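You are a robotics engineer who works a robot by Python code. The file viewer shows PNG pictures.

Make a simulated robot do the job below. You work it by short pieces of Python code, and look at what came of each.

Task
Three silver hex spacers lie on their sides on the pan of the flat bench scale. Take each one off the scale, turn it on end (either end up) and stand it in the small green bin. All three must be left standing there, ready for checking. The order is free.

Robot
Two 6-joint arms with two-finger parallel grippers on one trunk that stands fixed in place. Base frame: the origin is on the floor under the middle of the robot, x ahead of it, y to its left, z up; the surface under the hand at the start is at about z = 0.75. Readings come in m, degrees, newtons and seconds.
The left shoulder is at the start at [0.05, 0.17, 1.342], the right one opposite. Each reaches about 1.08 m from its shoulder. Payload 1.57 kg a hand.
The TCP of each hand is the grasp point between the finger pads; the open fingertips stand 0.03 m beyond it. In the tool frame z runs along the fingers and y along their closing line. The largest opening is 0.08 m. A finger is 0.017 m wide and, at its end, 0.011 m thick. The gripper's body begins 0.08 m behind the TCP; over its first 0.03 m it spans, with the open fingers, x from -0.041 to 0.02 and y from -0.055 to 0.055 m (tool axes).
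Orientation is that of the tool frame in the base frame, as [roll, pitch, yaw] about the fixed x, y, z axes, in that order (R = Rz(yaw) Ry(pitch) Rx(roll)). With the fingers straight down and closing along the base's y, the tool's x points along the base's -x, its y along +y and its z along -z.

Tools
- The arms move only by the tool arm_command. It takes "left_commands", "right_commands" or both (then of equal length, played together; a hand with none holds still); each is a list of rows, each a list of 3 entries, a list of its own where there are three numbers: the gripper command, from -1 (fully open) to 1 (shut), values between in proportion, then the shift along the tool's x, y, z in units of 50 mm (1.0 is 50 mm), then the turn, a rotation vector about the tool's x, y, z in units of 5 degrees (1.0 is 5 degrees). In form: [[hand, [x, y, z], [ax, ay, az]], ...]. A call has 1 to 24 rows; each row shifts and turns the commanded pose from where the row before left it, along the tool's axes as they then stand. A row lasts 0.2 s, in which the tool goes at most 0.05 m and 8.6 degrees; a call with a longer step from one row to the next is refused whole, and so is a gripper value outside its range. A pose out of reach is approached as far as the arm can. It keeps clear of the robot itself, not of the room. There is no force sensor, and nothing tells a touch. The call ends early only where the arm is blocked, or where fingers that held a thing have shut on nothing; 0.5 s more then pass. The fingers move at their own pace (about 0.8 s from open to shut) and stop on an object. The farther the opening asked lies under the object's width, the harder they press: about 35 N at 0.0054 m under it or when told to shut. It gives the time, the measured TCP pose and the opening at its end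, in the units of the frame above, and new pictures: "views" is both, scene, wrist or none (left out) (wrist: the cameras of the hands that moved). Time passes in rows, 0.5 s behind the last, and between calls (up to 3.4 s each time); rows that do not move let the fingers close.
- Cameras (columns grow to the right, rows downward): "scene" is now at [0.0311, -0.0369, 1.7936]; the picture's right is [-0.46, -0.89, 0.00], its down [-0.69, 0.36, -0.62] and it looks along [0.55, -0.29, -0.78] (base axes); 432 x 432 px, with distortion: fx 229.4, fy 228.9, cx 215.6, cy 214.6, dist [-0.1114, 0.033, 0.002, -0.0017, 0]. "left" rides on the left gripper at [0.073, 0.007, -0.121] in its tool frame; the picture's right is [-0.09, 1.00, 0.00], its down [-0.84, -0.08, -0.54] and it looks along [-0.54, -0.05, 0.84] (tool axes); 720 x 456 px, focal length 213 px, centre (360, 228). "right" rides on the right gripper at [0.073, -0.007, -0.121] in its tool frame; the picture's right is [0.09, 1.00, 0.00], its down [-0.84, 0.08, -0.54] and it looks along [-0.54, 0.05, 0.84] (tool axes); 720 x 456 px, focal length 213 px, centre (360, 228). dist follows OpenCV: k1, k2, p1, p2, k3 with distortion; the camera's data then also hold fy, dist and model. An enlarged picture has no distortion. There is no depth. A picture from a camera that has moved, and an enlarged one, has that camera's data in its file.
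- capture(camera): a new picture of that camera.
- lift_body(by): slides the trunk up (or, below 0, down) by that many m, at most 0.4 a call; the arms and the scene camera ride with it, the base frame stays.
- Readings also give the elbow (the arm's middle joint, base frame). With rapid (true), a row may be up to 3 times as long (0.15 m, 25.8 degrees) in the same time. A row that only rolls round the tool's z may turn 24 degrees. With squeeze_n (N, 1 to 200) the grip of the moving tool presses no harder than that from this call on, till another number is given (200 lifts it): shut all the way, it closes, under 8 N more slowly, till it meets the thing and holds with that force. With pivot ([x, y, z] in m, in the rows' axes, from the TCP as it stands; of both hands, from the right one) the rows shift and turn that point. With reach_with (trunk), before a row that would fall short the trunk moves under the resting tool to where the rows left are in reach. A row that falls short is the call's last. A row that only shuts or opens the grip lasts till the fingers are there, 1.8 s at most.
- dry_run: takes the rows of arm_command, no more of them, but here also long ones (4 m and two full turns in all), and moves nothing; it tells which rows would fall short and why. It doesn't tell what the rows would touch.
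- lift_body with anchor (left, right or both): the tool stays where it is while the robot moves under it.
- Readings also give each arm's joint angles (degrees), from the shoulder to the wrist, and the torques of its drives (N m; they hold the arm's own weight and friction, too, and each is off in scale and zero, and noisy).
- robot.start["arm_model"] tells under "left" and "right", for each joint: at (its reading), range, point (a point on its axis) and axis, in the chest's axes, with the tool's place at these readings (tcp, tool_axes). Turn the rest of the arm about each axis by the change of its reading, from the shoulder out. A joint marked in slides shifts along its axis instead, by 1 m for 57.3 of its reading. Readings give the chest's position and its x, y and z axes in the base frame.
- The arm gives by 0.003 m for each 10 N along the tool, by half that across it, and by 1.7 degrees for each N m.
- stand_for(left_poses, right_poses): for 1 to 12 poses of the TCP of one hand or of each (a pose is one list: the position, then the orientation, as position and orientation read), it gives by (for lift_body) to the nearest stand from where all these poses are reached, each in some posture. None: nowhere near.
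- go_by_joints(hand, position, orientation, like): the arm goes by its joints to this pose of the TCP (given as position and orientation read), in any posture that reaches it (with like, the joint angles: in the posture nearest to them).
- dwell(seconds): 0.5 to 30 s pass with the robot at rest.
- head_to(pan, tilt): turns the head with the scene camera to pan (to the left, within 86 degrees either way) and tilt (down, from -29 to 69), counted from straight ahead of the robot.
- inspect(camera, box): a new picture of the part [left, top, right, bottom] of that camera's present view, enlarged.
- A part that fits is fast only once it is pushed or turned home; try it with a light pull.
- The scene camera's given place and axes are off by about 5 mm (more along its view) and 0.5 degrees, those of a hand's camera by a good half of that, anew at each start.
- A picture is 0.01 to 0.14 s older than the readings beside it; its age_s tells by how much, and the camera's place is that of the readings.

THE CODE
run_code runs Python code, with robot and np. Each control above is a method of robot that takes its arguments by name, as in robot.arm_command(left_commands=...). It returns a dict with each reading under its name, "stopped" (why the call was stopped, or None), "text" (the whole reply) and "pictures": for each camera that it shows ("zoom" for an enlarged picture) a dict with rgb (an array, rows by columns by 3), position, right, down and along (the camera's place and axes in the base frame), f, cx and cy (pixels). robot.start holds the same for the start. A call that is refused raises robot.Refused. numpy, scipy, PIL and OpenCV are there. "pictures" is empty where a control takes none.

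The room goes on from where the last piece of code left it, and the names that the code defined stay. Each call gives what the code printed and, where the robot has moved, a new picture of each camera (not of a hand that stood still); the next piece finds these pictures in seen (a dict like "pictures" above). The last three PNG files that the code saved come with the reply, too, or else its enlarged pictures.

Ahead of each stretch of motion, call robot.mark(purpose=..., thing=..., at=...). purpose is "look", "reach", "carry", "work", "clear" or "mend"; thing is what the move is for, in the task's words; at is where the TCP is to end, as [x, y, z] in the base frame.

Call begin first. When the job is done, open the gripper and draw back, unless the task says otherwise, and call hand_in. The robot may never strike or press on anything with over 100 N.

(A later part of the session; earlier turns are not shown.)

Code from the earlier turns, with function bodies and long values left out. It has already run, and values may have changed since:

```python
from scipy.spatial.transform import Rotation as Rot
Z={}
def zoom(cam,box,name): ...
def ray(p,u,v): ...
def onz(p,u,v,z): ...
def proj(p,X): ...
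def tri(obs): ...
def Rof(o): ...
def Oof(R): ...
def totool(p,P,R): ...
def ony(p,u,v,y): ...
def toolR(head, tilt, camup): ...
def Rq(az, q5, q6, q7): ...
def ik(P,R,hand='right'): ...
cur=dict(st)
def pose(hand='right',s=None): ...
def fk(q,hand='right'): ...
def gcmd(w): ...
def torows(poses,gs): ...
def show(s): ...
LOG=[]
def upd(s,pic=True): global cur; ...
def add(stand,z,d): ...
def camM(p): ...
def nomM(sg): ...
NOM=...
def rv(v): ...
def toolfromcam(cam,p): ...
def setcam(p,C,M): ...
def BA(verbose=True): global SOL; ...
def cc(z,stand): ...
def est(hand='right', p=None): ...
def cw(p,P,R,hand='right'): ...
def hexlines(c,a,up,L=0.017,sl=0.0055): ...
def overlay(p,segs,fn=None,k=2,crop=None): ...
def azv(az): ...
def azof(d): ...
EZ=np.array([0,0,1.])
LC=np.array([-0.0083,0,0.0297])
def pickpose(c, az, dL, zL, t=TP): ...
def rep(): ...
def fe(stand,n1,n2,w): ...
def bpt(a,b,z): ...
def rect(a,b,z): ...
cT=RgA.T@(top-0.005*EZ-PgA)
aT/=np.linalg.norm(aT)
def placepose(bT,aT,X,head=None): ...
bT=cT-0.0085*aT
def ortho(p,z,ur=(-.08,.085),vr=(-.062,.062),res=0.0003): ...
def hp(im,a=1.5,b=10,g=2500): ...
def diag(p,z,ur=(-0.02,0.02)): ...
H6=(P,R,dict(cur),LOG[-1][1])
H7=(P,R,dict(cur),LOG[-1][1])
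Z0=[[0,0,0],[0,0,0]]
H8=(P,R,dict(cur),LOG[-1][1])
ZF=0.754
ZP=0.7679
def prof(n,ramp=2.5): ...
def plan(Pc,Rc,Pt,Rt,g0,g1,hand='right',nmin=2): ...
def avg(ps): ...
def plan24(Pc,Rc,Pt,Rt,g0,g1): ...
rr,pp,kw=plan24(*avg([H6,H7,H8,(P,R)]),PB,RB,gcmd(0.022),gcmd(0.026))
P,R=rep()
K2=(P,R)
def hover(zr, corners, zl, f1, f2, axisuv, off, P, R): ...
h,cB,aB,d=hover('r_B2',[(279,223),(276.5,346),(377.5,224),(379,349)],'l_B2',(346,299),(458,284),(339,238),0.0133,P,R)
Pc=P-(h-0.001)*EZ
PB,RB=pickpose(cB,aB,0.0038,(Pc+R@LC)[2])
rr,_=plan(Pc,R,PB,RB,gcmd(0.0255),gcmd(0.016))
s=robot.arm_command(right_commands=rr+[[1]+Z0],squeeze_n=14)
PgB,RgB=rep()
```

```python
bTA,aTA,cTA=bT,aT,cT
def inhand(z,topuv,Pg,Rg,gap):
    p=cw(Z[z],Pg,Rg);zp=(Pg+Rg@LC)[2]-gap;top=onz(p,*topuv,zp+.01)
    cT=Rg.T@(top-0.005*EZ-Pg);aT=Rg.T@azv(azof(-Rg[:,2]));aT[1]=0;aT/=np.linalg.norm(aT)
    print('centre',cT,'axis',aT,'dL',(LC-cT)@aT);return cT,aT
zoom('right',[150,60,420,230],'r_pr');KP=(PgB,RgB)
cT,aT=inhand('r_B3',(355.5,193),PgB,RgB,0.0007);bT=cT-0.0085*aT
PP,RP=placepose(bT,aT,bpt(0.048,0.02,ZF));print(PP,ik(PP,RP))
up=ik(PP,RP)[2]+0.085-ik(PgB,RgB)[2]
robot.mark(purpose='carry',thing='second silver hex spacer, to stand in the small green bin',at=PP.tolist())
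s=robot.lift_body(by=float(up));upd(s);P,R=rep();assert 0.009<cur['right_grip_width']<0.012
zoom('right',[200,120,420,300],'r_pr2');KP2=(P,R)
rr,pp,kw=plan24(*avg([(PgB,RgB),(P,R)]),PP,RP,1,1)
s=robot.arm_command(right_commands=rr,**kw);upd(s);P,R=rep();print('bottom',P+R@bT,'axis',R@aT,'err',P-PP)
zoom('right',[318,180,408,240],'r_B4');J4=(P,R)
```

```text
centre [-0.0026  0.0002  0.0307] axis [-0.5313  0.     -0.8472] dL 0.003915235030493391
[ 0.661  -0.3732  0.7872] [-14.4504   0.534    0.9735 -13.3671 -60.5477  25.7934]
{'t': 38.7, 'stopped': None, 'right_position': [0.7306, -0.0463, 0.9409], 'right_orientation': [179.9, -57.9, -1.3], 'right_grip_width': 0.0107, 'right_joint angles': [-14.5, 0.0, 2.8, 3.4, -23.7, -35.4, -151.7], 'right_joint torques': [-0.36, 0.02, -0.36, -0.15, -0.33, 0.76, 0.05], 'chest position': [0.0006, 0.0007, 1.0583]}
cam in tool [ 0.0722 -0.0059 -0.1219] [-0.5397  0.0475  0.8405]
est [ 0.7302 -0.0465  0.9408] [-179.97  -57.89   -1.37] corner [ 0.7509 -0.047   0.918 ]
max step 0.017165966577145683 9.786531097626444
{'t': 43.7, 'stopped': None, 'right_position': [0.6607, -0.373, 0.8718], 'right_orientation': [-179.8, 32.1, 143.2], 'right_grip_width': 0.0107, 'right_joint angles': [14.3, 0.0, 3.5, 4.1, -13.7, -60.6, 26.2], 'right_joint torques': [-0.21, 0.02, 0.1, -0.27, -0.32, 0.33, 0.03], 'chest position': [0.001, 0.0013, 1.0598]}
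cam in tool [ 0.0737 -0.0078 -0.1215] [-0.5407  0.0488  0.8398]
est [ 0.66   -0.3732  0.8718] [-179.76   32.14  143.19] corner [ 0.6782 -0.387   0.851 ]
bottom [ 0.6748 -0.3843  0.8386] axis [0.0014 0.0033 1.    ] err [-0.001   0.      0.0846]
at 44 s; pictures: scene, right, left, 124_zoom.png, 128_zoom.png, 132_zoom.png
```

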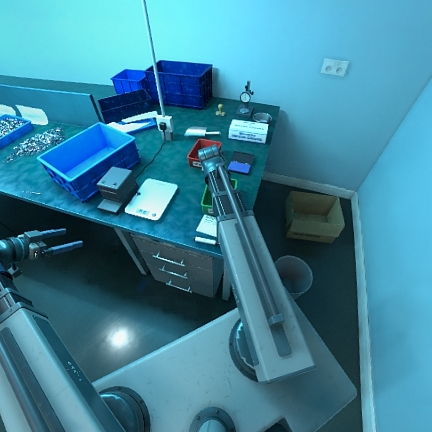

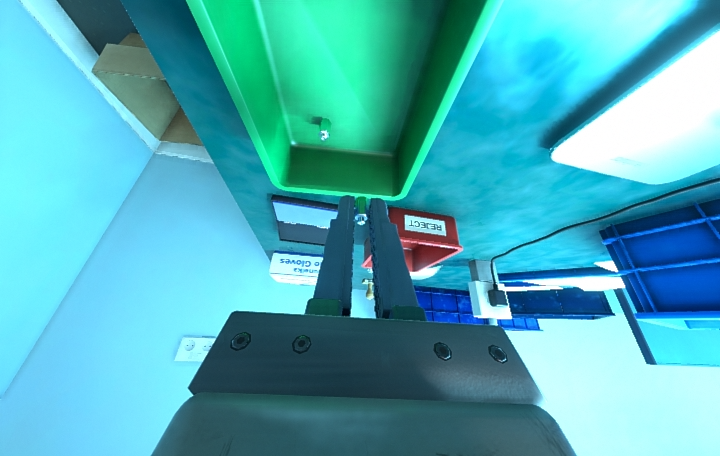

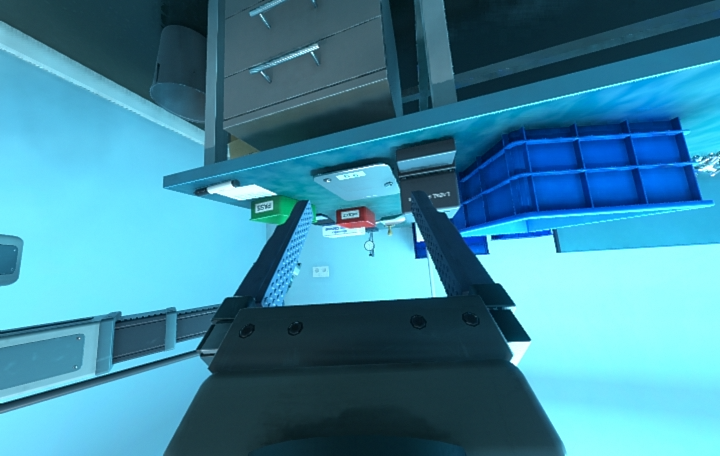

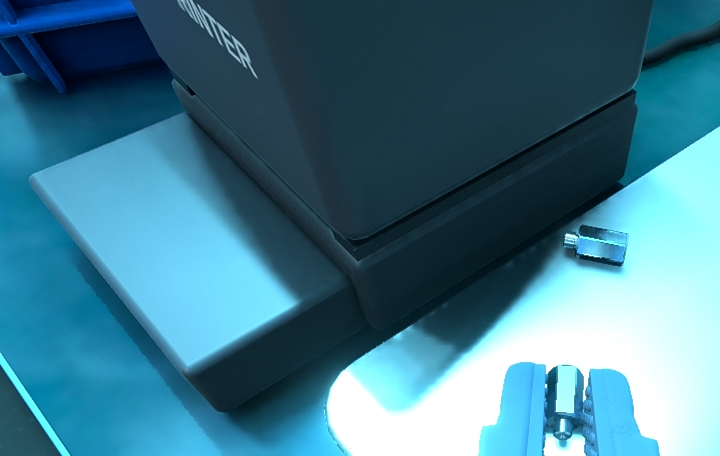

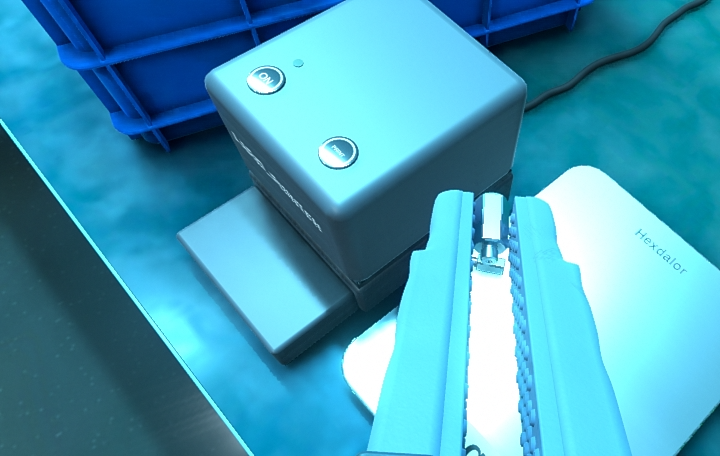

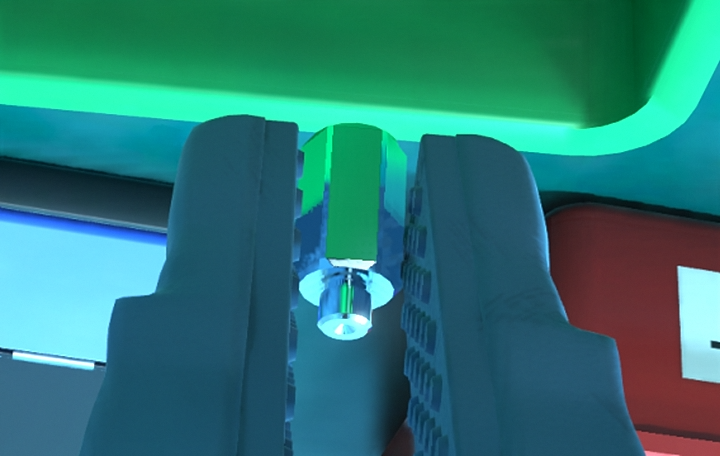

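```python
zoom('right',[300,108,360,150],'r_B4a')
s=robot.lift_body(by=-0.0846);upd(s);P,R=rep();print('bottom',P+R@bT,'axis',R@aT);J5=(P,R)
zoom('right',[318,180,408,240],'r_B5')
zoom('right',[290,175,390,238],'r_B5a')
```

```text
{'t': 45.2, 'stopped': None, 'right_position': [0.6613, -0.3718, 0.7871], 'right_orientation': [-179.8, 32.2, 143.5], 'right_grip_width': 0.0108, 'right_joint angles': [14.3, 0.0, 3.5, 4.1, -13.8, -60.6, 26.1], 'right_joint torques': [0.36, 0.0, 0.04, 0.1, -0.14, 0.33, -0.02], 'chest position': [0.0008, -0.0005, 0.9745]}
cam in tool [ 0.0738 -0.008  -0.1213] [-0.5397  0.0473  0.8405]
est [ 0.6604 -0.3722  0.7868] [-179.77   32.2   143.43] corner [ 0.6787 -0.3859  0.7661]
bottom [ 0.6753 -0.3832  0.7537] axis [0.0005 0.0038 1.    ]
at 45 s; pictures: scene, right, left, 134_zoom.png, 138_zoom.png, 139_zoom.png
```

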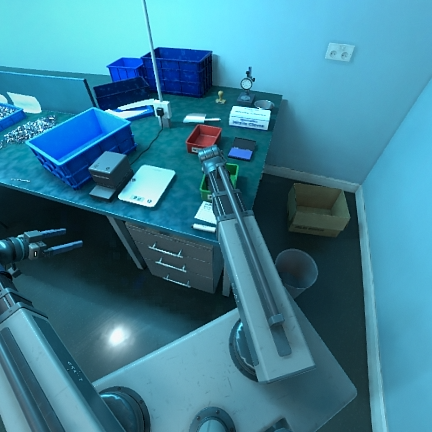

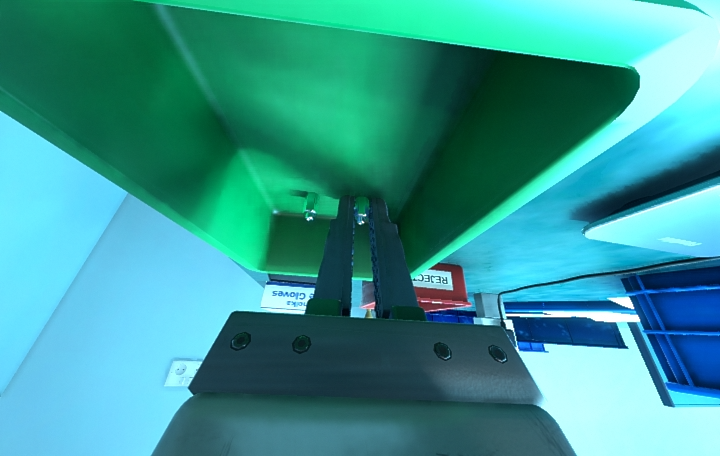

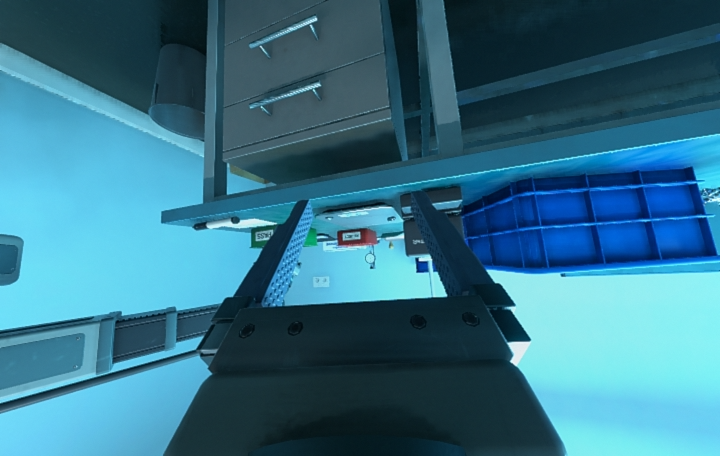

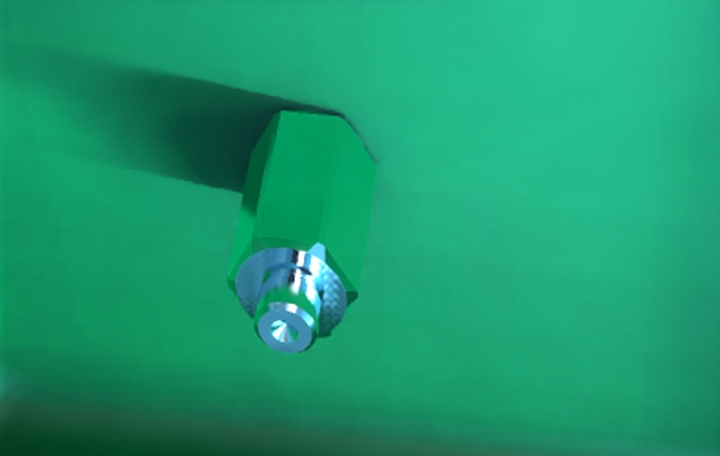

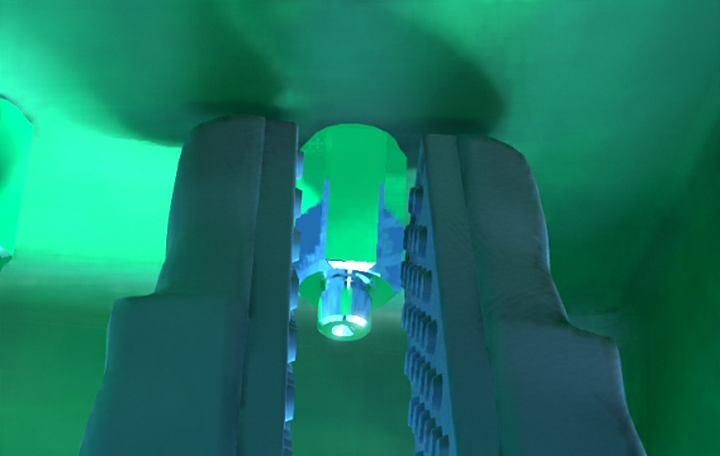

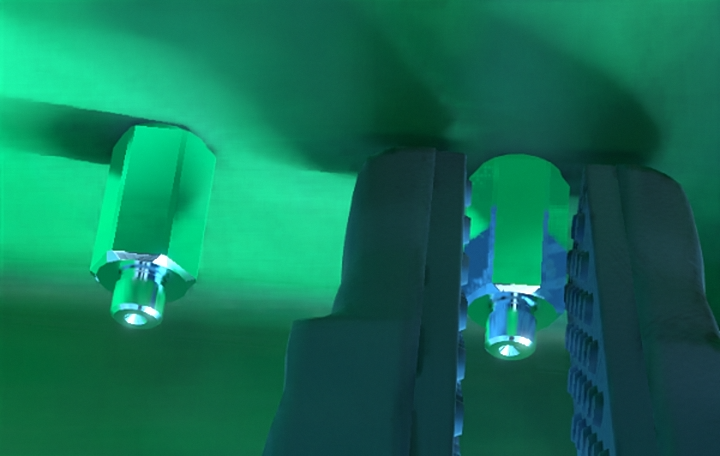

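```python
robot.mark(purpose='clear',thing='second silver hex spacer standing in the green bin',at=(P+0.085*EZ).tolist())
s=robot.arm_command(right_commands=[[gcmd(0.014)]+Z0,[gcmd(0.017)]+Z0,[gcmd(0.020)]+Z0]);upd(s);P,R=rep();J6=(P,R)
zoom('right',[318,180,408,240],'r_B6')
zoom('right',[290,175,390,238],'r_B6a')
# third spacer and printer
p=cw(Z['r_C3b'],*K2);zp=(K2[0]+K2[1]@LC)[2]-0.0133
e=[onz(p,*uv,zp+.01) for uv in [(298,141),(521,176),(291,200),(512,234)]]
print('C',np.mean(e,0),azof(e[0]-e[1]),azof(e[2]-e[3]),azof(onz(p,277,283,zp+.005)-onz(p,503,315,zp+.005)))
pa=cw(Z['r_pr'],*KP);pb=cw(Z['r_pr2'],*KP2)
print('printer base corners',tri([(pa,358,254),(pb,360,287)]),tri([(pa,636,91),(pb,511,171)]))
print('printer foot',onz(pa,378,328,.753),onz(pa,622,180,.753))
print('pan edge',onz(pa,400,329,.766),onz(pa,715,126,.766))
print('printer top',[onz(pb,*uv,.867) for uv in [(333,212),(526,89),(205,78)]])
```

```text
{'t': 46.4, 'stopped': None, 'right_position': [0.6609, -0.3722, 0.7871], 'right_orientation': [180.0, 32.1, 143.2], 'right_grip_width': 0.0199, 'right_joint angles': [14.4, 0.0, 3.5, 4.1, -13.5, -60.5, 25.9], 'right_joint torques': [-0.45, 0.0, 0.22, -0.22, -0.31, 0.37, 0.03], 'chest position': [0.0007, -0.0004, 0.9745]}
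cam in tool [ 0.0745 -0.008  -0.1216] [-0.5402  0.0512  0.84  ]
est [ 0.6599 -0.3721  0.7868] [-179.98   32.13  143.25] corner [ 0.6782 -0.3858  0.7661]
C [ 0.8152 -0.0598  0.7779] 81.0061447431135 81.21636998634187 82.07661569032034
printer base corners (array([0.7893, 0.0148, 0.7879]), [np.float64(0.0001), np.float64(0.0001)]) (array([ 0.8726, -0.069 ,  0.7906]), [np.float64(0.0002), np.float64(0.0002)])
printer foot [0.7893 0.0162 0.753 ] [ 0.873  -0.0709  0.753 ]
pan edge [0.7799 0.0051 0.766 ] [ 0.8939 -0.1083  0.766 ]
printer top [array([0.789 , 0.0158, 0.867 ]), array([ 0.8662, -0.067 ,  0.867 ]), array([0.8576, 0.0849, 0.867 ])]
at 46 s; pictures: scene, right, 144_zoom.png, 145_zoom.png
```

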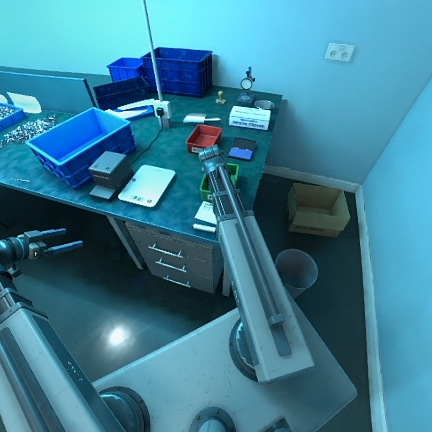

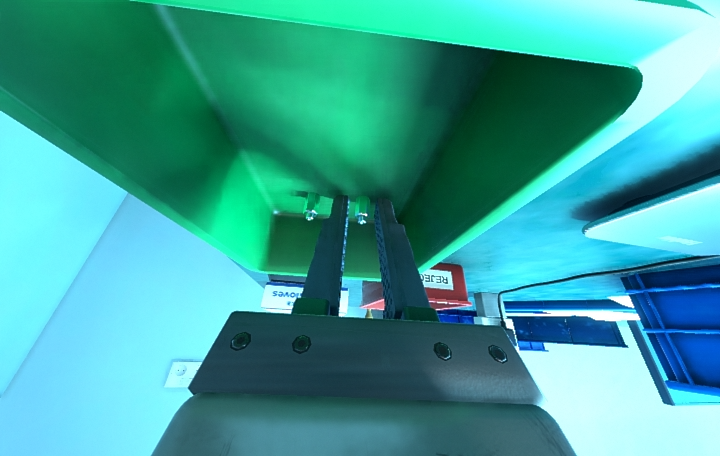

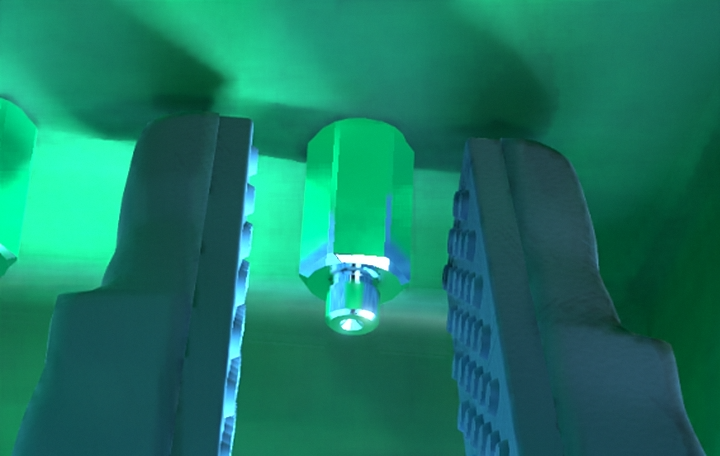

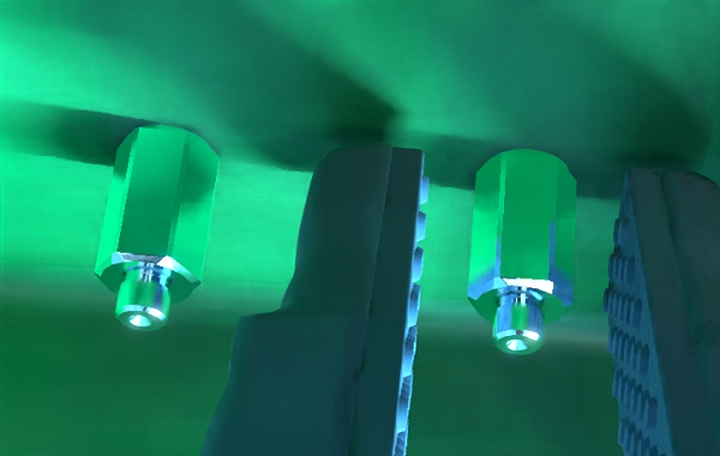

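```python
cC=np.array([0.8150,-0.0597,ZP+.005]);aC=81.2-180
PC,RC=pickpose(cC,aC,0.001,ZP+0.001);print(PC,ik(PC,RC))
Pm,Rm=avg([J4,J5,J6])
rr,pp,kw=plan24(Pm+0.10*EZ,Rm,PC,RC,gcmd(0.02),gcmd(0.02));print(len(rr),kw)
print(np.array([np.r_[P+R@[0,0,.03],P+R@NOM['right'][0]] for P,R in pp])[::2])
print(robot.dry_run(right_commands=rr)['text'])
zoom('left',[0,290,220,440],'l_arm')
```

```text
[ 0.8117 -0.0812  0.7917] [ -7.4243   0.7391   0.9083  57.9926 -88.8334  90.7291]
15 {}
[[ 0.6729 -0.3821  0.8614  0.5552 -0.3023  0.9508]
 [ 0.6855 -0.3611  0.8538  0.572  -0.2854  0.9516]
 [ 0.7114 -0.3132  0.8436  0.6077 -0.2508  0.96  ]
 [ 0.7363 -0.2608  0.8425  0.6442 -0.2187  0.9764]
 [ 0.7596 -0.2062  0.8515  0.6814 -0.1912  0.9993]
 [ 0.7808 -0.1518  0.8712  0.719  -0.1694  1.0263]
 [ 0.7996 -0.1006  0.9015  0.7572 -0.1538  1.055 ]
 [ 0.8134 -0.062   0.9345  0.7897 -0.1449  1.0786]]
every row is in reach
at 46 s; pictures: scene, 148_zoom.png
```

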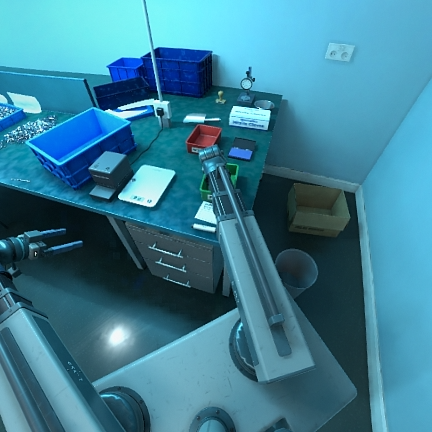

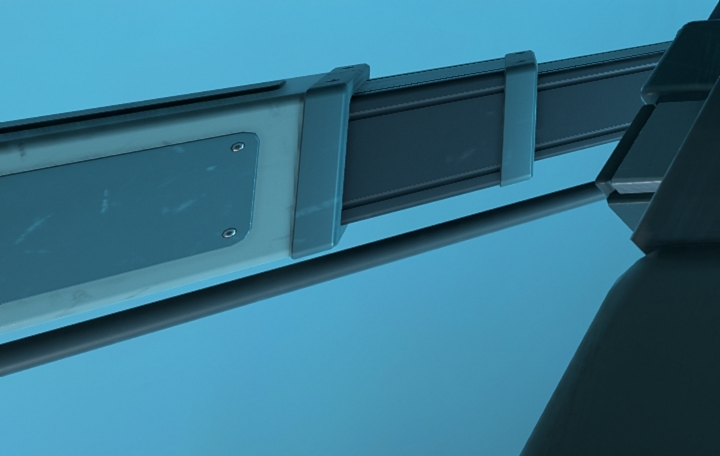

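```python
robot.mark(purpose='clear',thing='second silver hex spacer standing in the green bin',at=(Pm+0.10*EZ).tolist())
s=robot.lift_body(by=0.10);upd(s);P,R=rep();J7=(P,R)
zoom('right',[305,95,395,150],'r_B7')
rr,pp,kw=plan24(*avg([J5,J6,J7]),PC,RC,gcmd(0.02),gcmd(0.02))
robot.mark(purpose='reach',thing='third silver hex spacer on the scale',at=PC.tolist())
s=robot.arm_command(right_commands=rr,**kw);upd(s);P,R=rep();M1=(P,R)
print(P-PC,Rot.from_matrix(R@RC.T).as_rotvec(degrees=True))
print('outer finger corner x+y',(P+R@[.0085,.021,.03])[:2].sum(),(P+R@[.0085,-.021,.03])[:2].sum())
```

```text
{'t': 48.1, 'stopped': None, 'right_position': [0.6619, -0.3729, 0.8871], 'right_orientation': [-179.9, 32.0, 143.2], 'right_grip_width': 0.0199, 'right_joint angles': [14.3, 0.0, 3.6, 4.1, -13.5, -60.6, 26.0], 'right_joint torques': [-0.48, -0.01, -0.45, -0.16, -0.31, 0.45, 0.02], 'chest position': [0.0015, 0.0002, 1.0752]}
cam in tool [ 0.0741 -0.0073 -0.1231] [-0.5395  0.0503  0.8405]
est [ 0.6609 -0.3725  0.8875] [-179.9   32.   143.2] corner [ 0.6791 -0.3861  0.8667]
{'t': 51.5, 'stopped': None, 'right_position': [0.8111, -0.0802, 0.9576], 'right_orientation': [179.5, -58.2, 81.5], 'right_grip_width': 0.0199, 'right_joint angles': [7.3, 0.0, 9.4, 9.9, 58.2, -88.5, 90.5], 'right_joint torques': [0.36, 0.01, -0.22, -0.25, 0.82, 0.08, -0.03], 'chest position': [0.0017, 0.0003, 1.0752]}
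cam in tool [ 0.0731 -0.0069 -0.1201] [-0.5409  0.0481  0.8396]
est [ 0.811  -0.0797  0.9574] [179.62 -58.15  81.42] corner [ 0.8143 -0.0591  0.9347]
[-0.0007  0.0015  0.1658] [ 0.1211 -0.2242 -0.1102]
outer finger corner x+y 0.7830775738624117 0.748090050624814
at 51 s; pictures: scene, right, left, 153_zoom.png
```

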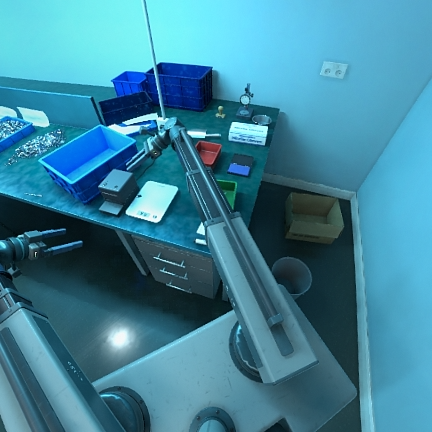

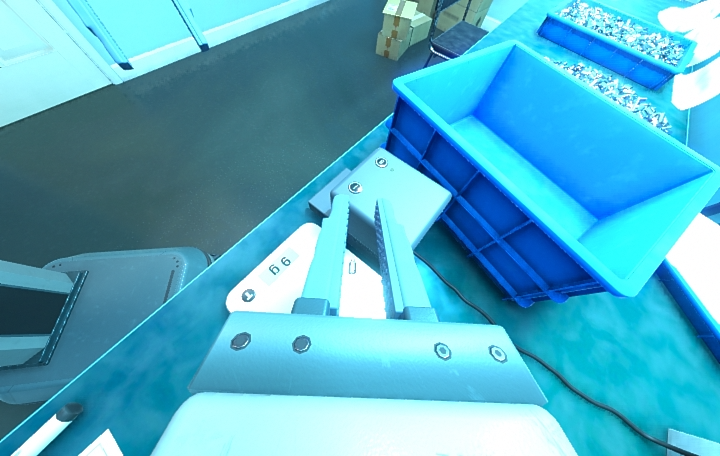

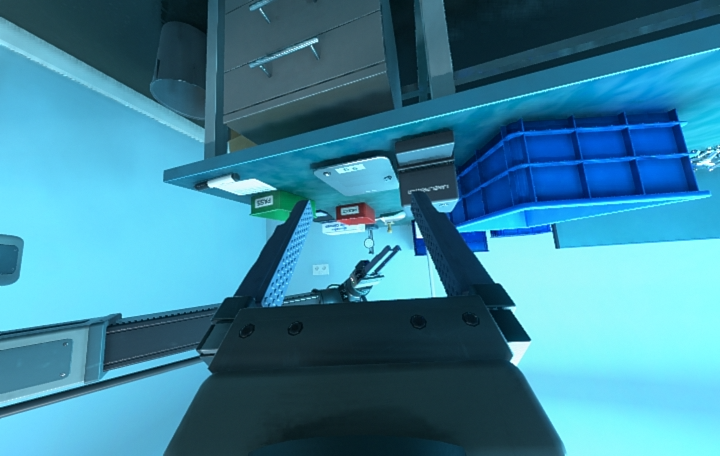

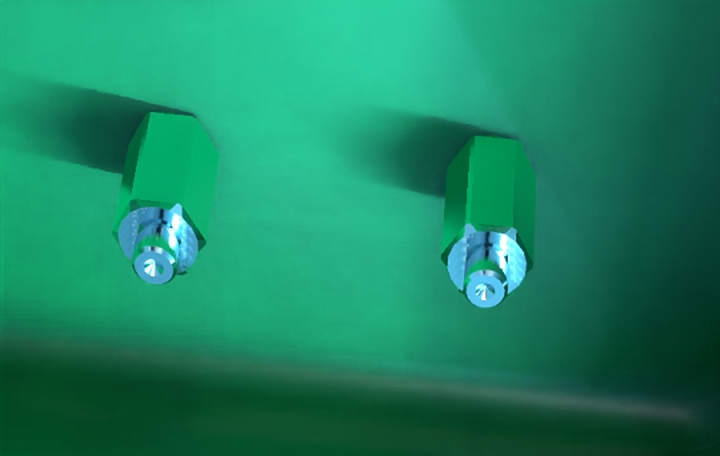

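```python
p=cw(seen['right'],P,R)
g=[onz(p,*uv,z)[:2].sum() for uv,z in [((412,248),.862),((365,260),.766),((380,274),.766)]];print(g)
zoom('right',[320,215,440,295],'r_C4')
assert g[0]>0.795
s=robot.lift_body(by=float(PC[2]+0.012-P[2]));upd(s);P,R=rep();M2=(P,R)
zoom('right',[318,180,408,240],'r_C5')
zoom('left',[362,222,412,254],'l_C5')
```

```text
[np.float64(0.8135346671594801), np.float64(0.7908591337070604), np.float64(0.7873837142702488)]
{'t': 53.7, 'stopped': None, 'right_position': [0.8106, -0.08, 0.8036], 'right_orientation': [179.7, -58.0, 81.4], 'right_grip_width': 0.0199, 'right_joint angles': [7.4, 0.0, 9.4, 9.9, 58.1, -88.6, 90.6], 'right_joint torques': [0.06, -0.01, 0.27, 0.23, 0.81, 0.0, 0.01], 'chest position': [0.0005, 0.0004, 0.9214]}
cam in tool [ 0.0723 -0.0073 -0.122 ] [-0.5396  0.0488  0.8406]
est [ 0.8102 -0.0804  0.8037] [179.78 -58.    81.35] corner [ 0.8134 -0.0599  0.7809]
at 54 s; pictures: scene, right, left, 158_zoom.png, 162_zoom.png, 163_zoom.png
```

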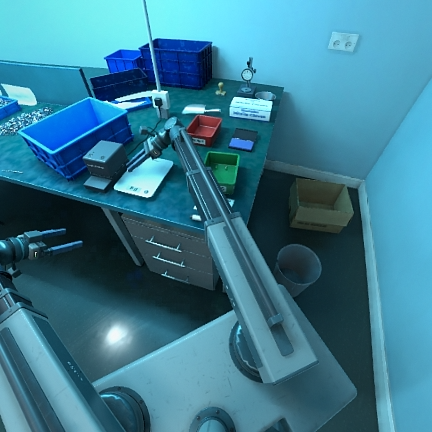

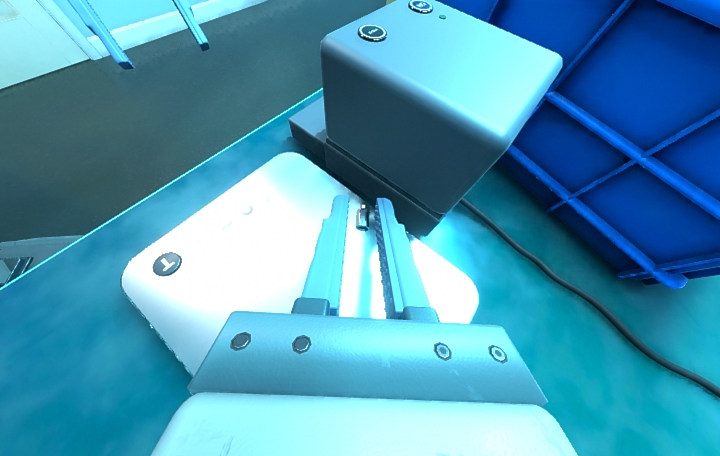

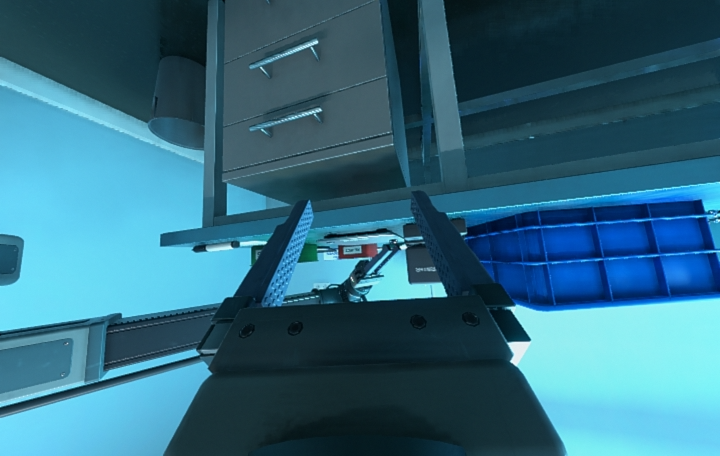

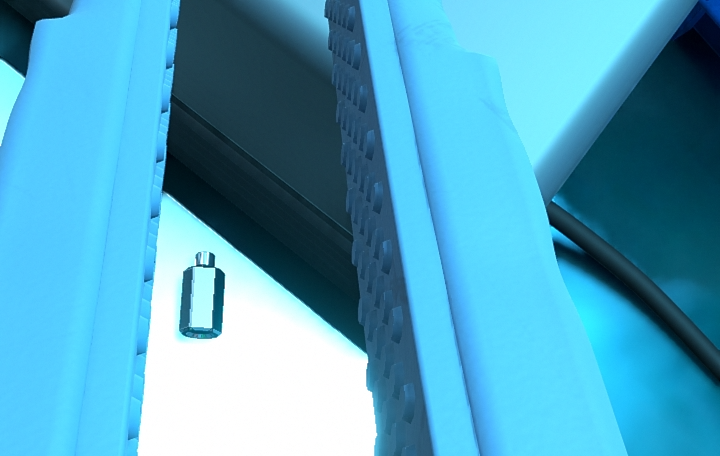

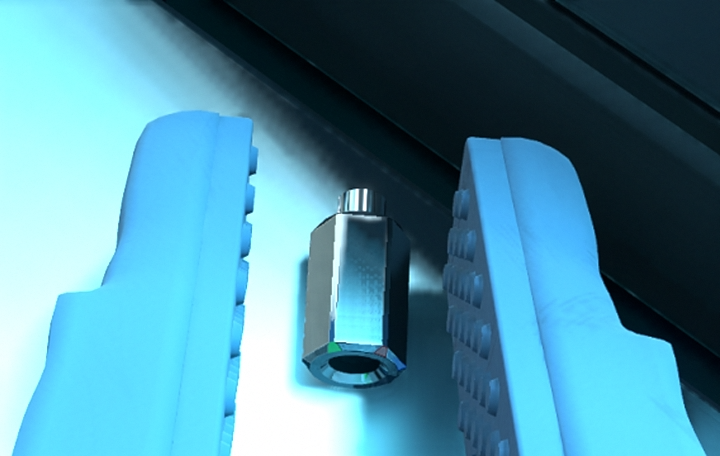

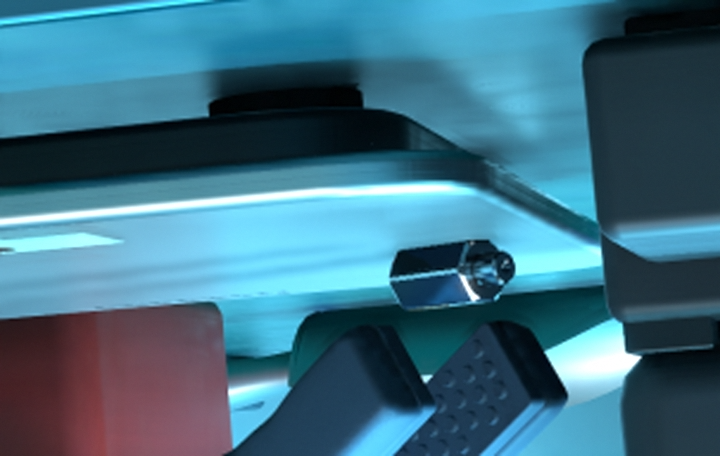

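```python
h,cC,aC,d=hover('r_C5',[(311,234),(303,358),(410,237),(406.5,364)],'l_C5',(392,325),(490,320),(504,266),-0.0133,P,R)
```

```text
zf [np.float64(0.7810809779675847), np.float64(0.780851745950739)] h 0.012903722315630525 c [ 0.8157 -0.0589  0.773 ] az -98.76690993744731 hand az -98.91713163967569 along 0.0012571916799435535 across -0.0021019763434199155 width 0.011117509958438687 0.011188258003542475
at 54 s; pictures: none, as the robot has not moved
```

```python
dz=h-0.0012
s=robot.lift_body(by=-dz);upd(s);M3=rep()
Pc=P-dz*EZ
PC,RC=pickpose(cC,aC,0.0014,(Pc+R@LC)[2])
rr,_=plan(Pc,R,PC,RC,gcmd(0.02),gcmd(0.016))
s=robot.arm_command(right_commands=rr+[[1]+Z0],squeeze_n=14);upd(s);PgC,RgC=rep()
zoom('right',[318,180,408,240],'r_C6')
zoom('left',[362,222,412,254],'l_C6')
```

```text
{'t': 54.6, 'stopped': None, 'right_position': [0.8114, -0.0813, 0.7923], 'right_orientation': [179.6, -58.0, 81.3], 'right_grip_width': 0.0199, 'right_joint angles': [7.4, 0.0, 9.4, 9.9, 58.1, -88.6, 90.6], 'right_joint torques': [-0.66, -0.01, -0.53, -0.3, 0.91, 0.08, 0.04], 'chest position': [0.0012, -0.0004, 0.9084]}
cam in tool [ 0.0737 -0.0086 -0.1207] [-0.5371  0.0473  0.8422]
est [ 0.8104 -0.0805  0.7927] [179.69 -58.08  81.31] corner [ 0.8137 -0.0599  0.7699]
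{'t': 55.7, 'stopped': None, 'right_position': [0.814, -0.0793, 0.7913], 'right_orientation': [-179.9, -58.0, 81.1], 'right_grip_width': 0.0107, 'right_joint angles': [7.3, 0.0, 9.5, 10.0, 58.0, -88.7, 90.8], 'right_joint torques': [-0.45, -0.01, -0.49, -0.35, 0.94, 0.06, 0.03], 'chest position': [0.0013, -0.0004, 0.9083]}
cam in tool [ 0.0727 -0.0087 -0.1222] [-0.5394  0.0502  0.8406]
est [ 0.813  -0.0796  0.7916] [-179.89  -58.     81.07] corner [ 0.8161 -0.059   0.7688]
at 56 s; pictures: scene, right, left, 172_zoom.png, 173_zoom.png
```

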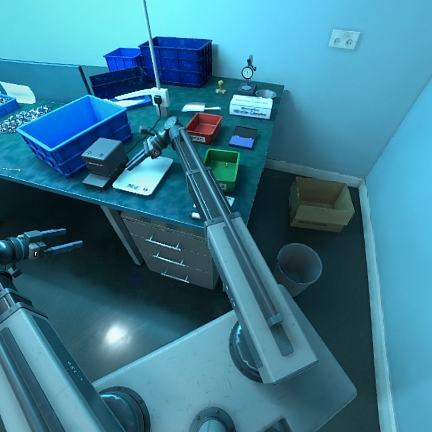

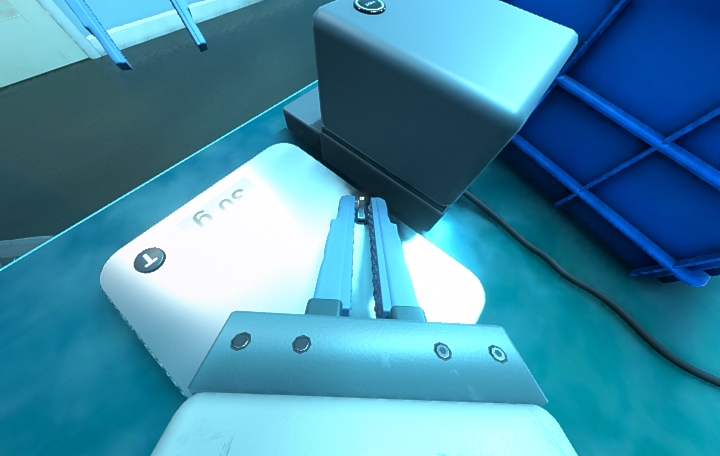

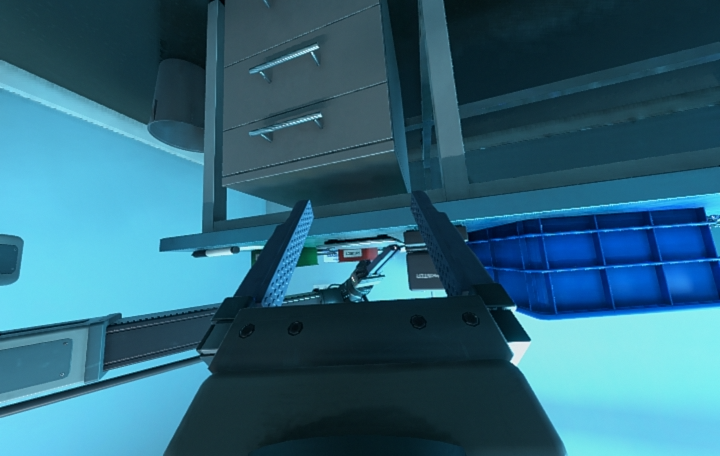

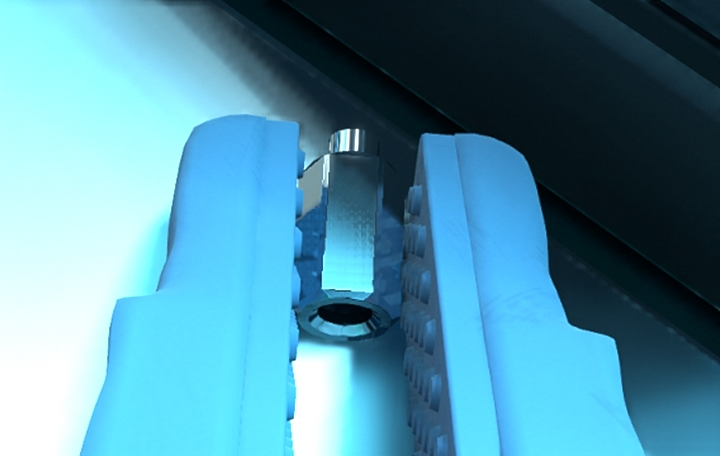

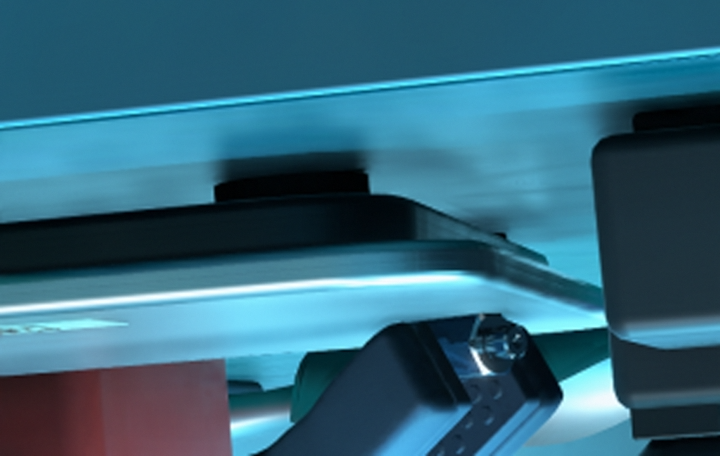

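```python
bTB,aTB,cTB=bT,aT,cT
cT,aT=inhand('r_C6',(351,222.5),PgC,RgC,0.0005);cT[1]=0;bT=cT-0.0131*aT
ZF=0.7535
PP,RP=placepose(bT,aT,bpt(0.010,-0.016,ZF));print(PP,ik(PP,RP))
up=ik(PP,RP)[2]+0.10-ik(PgC,RgC)[2]
rr,pp,kw=plan24(PgC+up*EZ,RgC,PP,RP,1,1);zmin=min((P+R@bT)[2] for P,R in pp);print(len(rr),zmin,up);assert zmin>0.828
robot.mark(purpose='carry',thing='third silver hex spacer, to stand in the small green bin',at=PP.tolist())
s=robot.lift_body(by=float(up));upd(s);P,R=rep();assert 0.009<cur['right_grip_width']<0.012
zoom('left',[372,228,412,262],'l_C7');M7=(P,R,est('left'))
rr,pp,kw=plan24(*avg([(PgC,RgC),(P,R)]),PP,RP,1,1)
s=robot.arm_command(right_commands=rr,**kw);upd(s);P,R=rep();print('bottom',P+R@bT,'axis',R@aT,'err',P-PP)
zoom('right',[318,180,408,240],'r_C8');N1=(P,R)
zoom('right',[335,115,425,170],'r_C8a')
```

```text
centre [-0.0043 -0.0002  0.0276] axis [-0.5299  0.     -0.8481] dL 0.0003109348081594799
[ 0.6093 -0.3794  0.7877] [-16.6883   0.4861   0.9743 -12.0772 -60.1443  23.2583]
15 0.8357473171227526 0.16615031766532617
{'t': 58.1, 'stopped': None, 'right_position': [0.8127, -0.0797, 0.9569], 'right_orientation': [-179.9, -58.0, 81.1], 'right_grip_width': 0.0106, 'right_joint angles': [7.3, 0.0, 9.5, 10.0, 57.9, -88.7, 90.8], 'right_joint torques': [-0.14, -0.02, -0.32, -0.35, 1.03, 0.0, 0.0], 'chest position': [0.0018, -0.0008, 1.0756]}
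cam in tool [ 0.073  -0.0074 -0.1227] [-0.5417  0.0493  0.8392]
est [ 0.8122 -0.0804  0.9573] [-179.85  -57.93   81.07] corner [ 0.8154 -0.0598  0.9345]
{'t': 61.7, 'stopped': None, 'right_position': [0.611, -0.38, 0.8882], 'right_orientation': [-179.9, 31.8, 143.2], 'right_grip_width': 0.0106, 'right_joint angles': [16.7, 0.0, 2.3, 2.7, -12.0, -60.3, 23.3], 'right_joint torques': [-0.48, 0.0, 0.18, 0.19, -0.28, 0.34, 0.04], 'chest position': [0.0014, -0.001, 1.0756]}
cam in tool [ 0.0748 -0.0066 -0.1223] [-0.5386  0.0535  0.8409]
est [ 0.6102 -0.379   0.888 ] [-179.98   31.77  143.23] corner [ 0.6284 -0.3926  0.8672]
bottom [ 0.6248 -0.3899  0.8538] axis [ 0.0033 -0.0021  1.    ] err [0.001  0.0004 0.1003]
at 62 s; pictures: scene, right, left, 178_zoom.png, 183_zoom.png, 184_zoom.png
```

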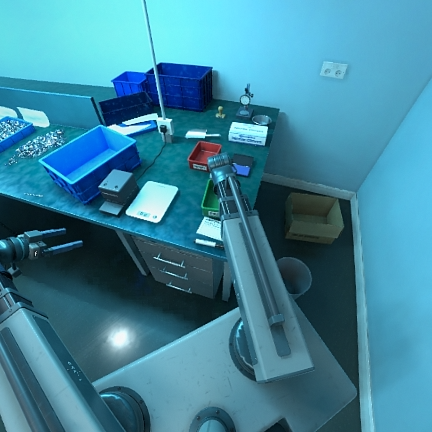

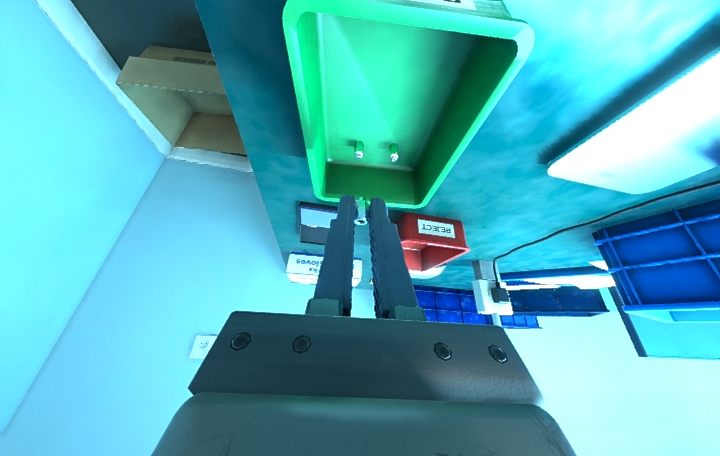

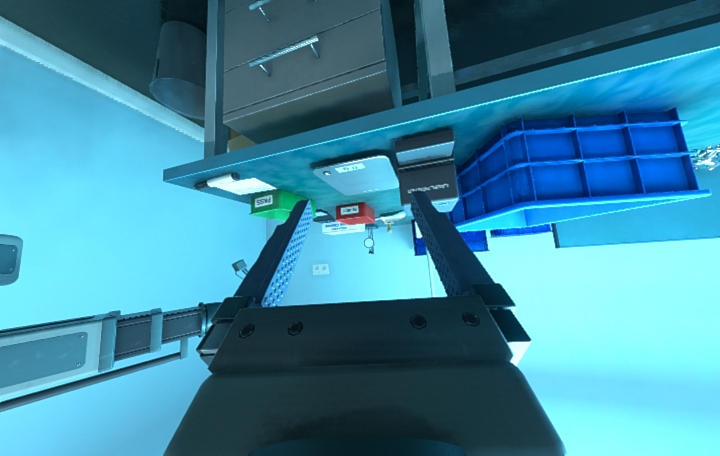

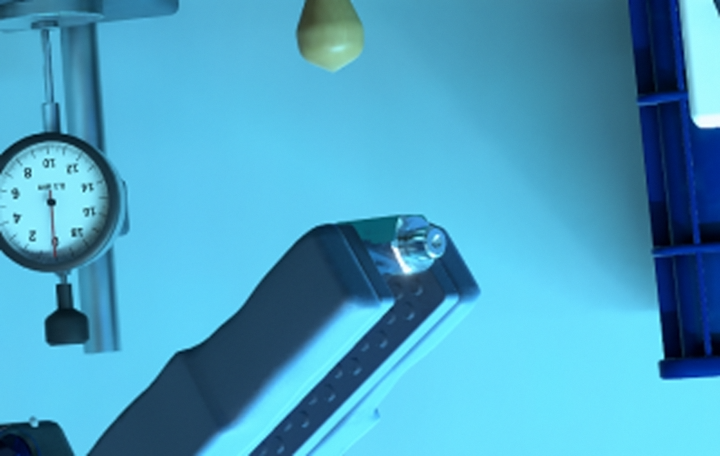

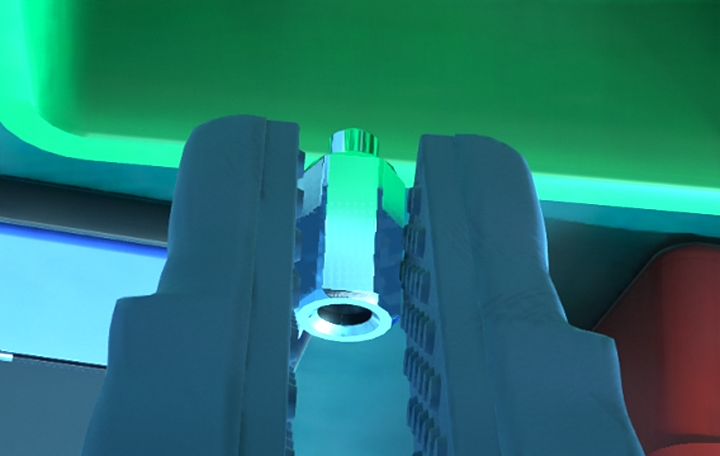

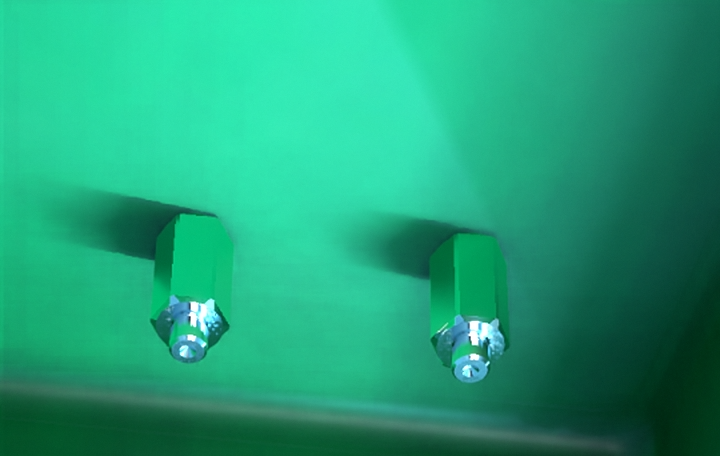

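```python
s=robot.lift_body(by=float(ZF+0.0025-(P+R@bT)[2]));upd(s);P,R=rep();print('bottom',P+R@bT,'axis',R@aT);N2=(P,R);N2p=LOG[-1][1]
zoom('right',[318,180,408,240],'r_C9')
zoom('right',[340,185,440,248],'r_C9a')
upv=np.cross([0,1,0],aT);upv*=np.sign(upv[0])
zoom('right',[342,190,382,230],'r_C9b')
overlay(cw(Z['r_C9b'],np.zeros(3),np.eye(3)),hexlines(cT,-aT,upv,sl=.0046),fn='ov.png',k=2);
```

```text
{'t': 63.3, 'stopped': None, 'right_position': [0.6115, -0.3778, 0.791], 'right_orientation': [-180.0, 31.8, 143.2], 'right_grip_width': 0.0106, 'right_joint angles': [16.6, 0.0, 2.3, 2.7, -12.0, -60.3, 23.4], 'right_joint torques': [-0.2, -0.01, 0.23, 0.23, -0.12, 0.34, -0.04], 'chest position': [0.0009, -0.001, 0.978]}
cam in tool [ 0.0757 -0.0088 -0.1208] [-0.5388  0.0505  0.841 ]
est [ 0.6099 -0.3779  0.79  ] [179.92  31.77 143.14] corner [ 0.6281 -0.3915  0.7691]
bottom [ 0.6245 -0.3887  0.7557] axis [ 0.0024 -0.0032  1.    ]
at 63 s; pictures: scene, right, left, ov.png
```

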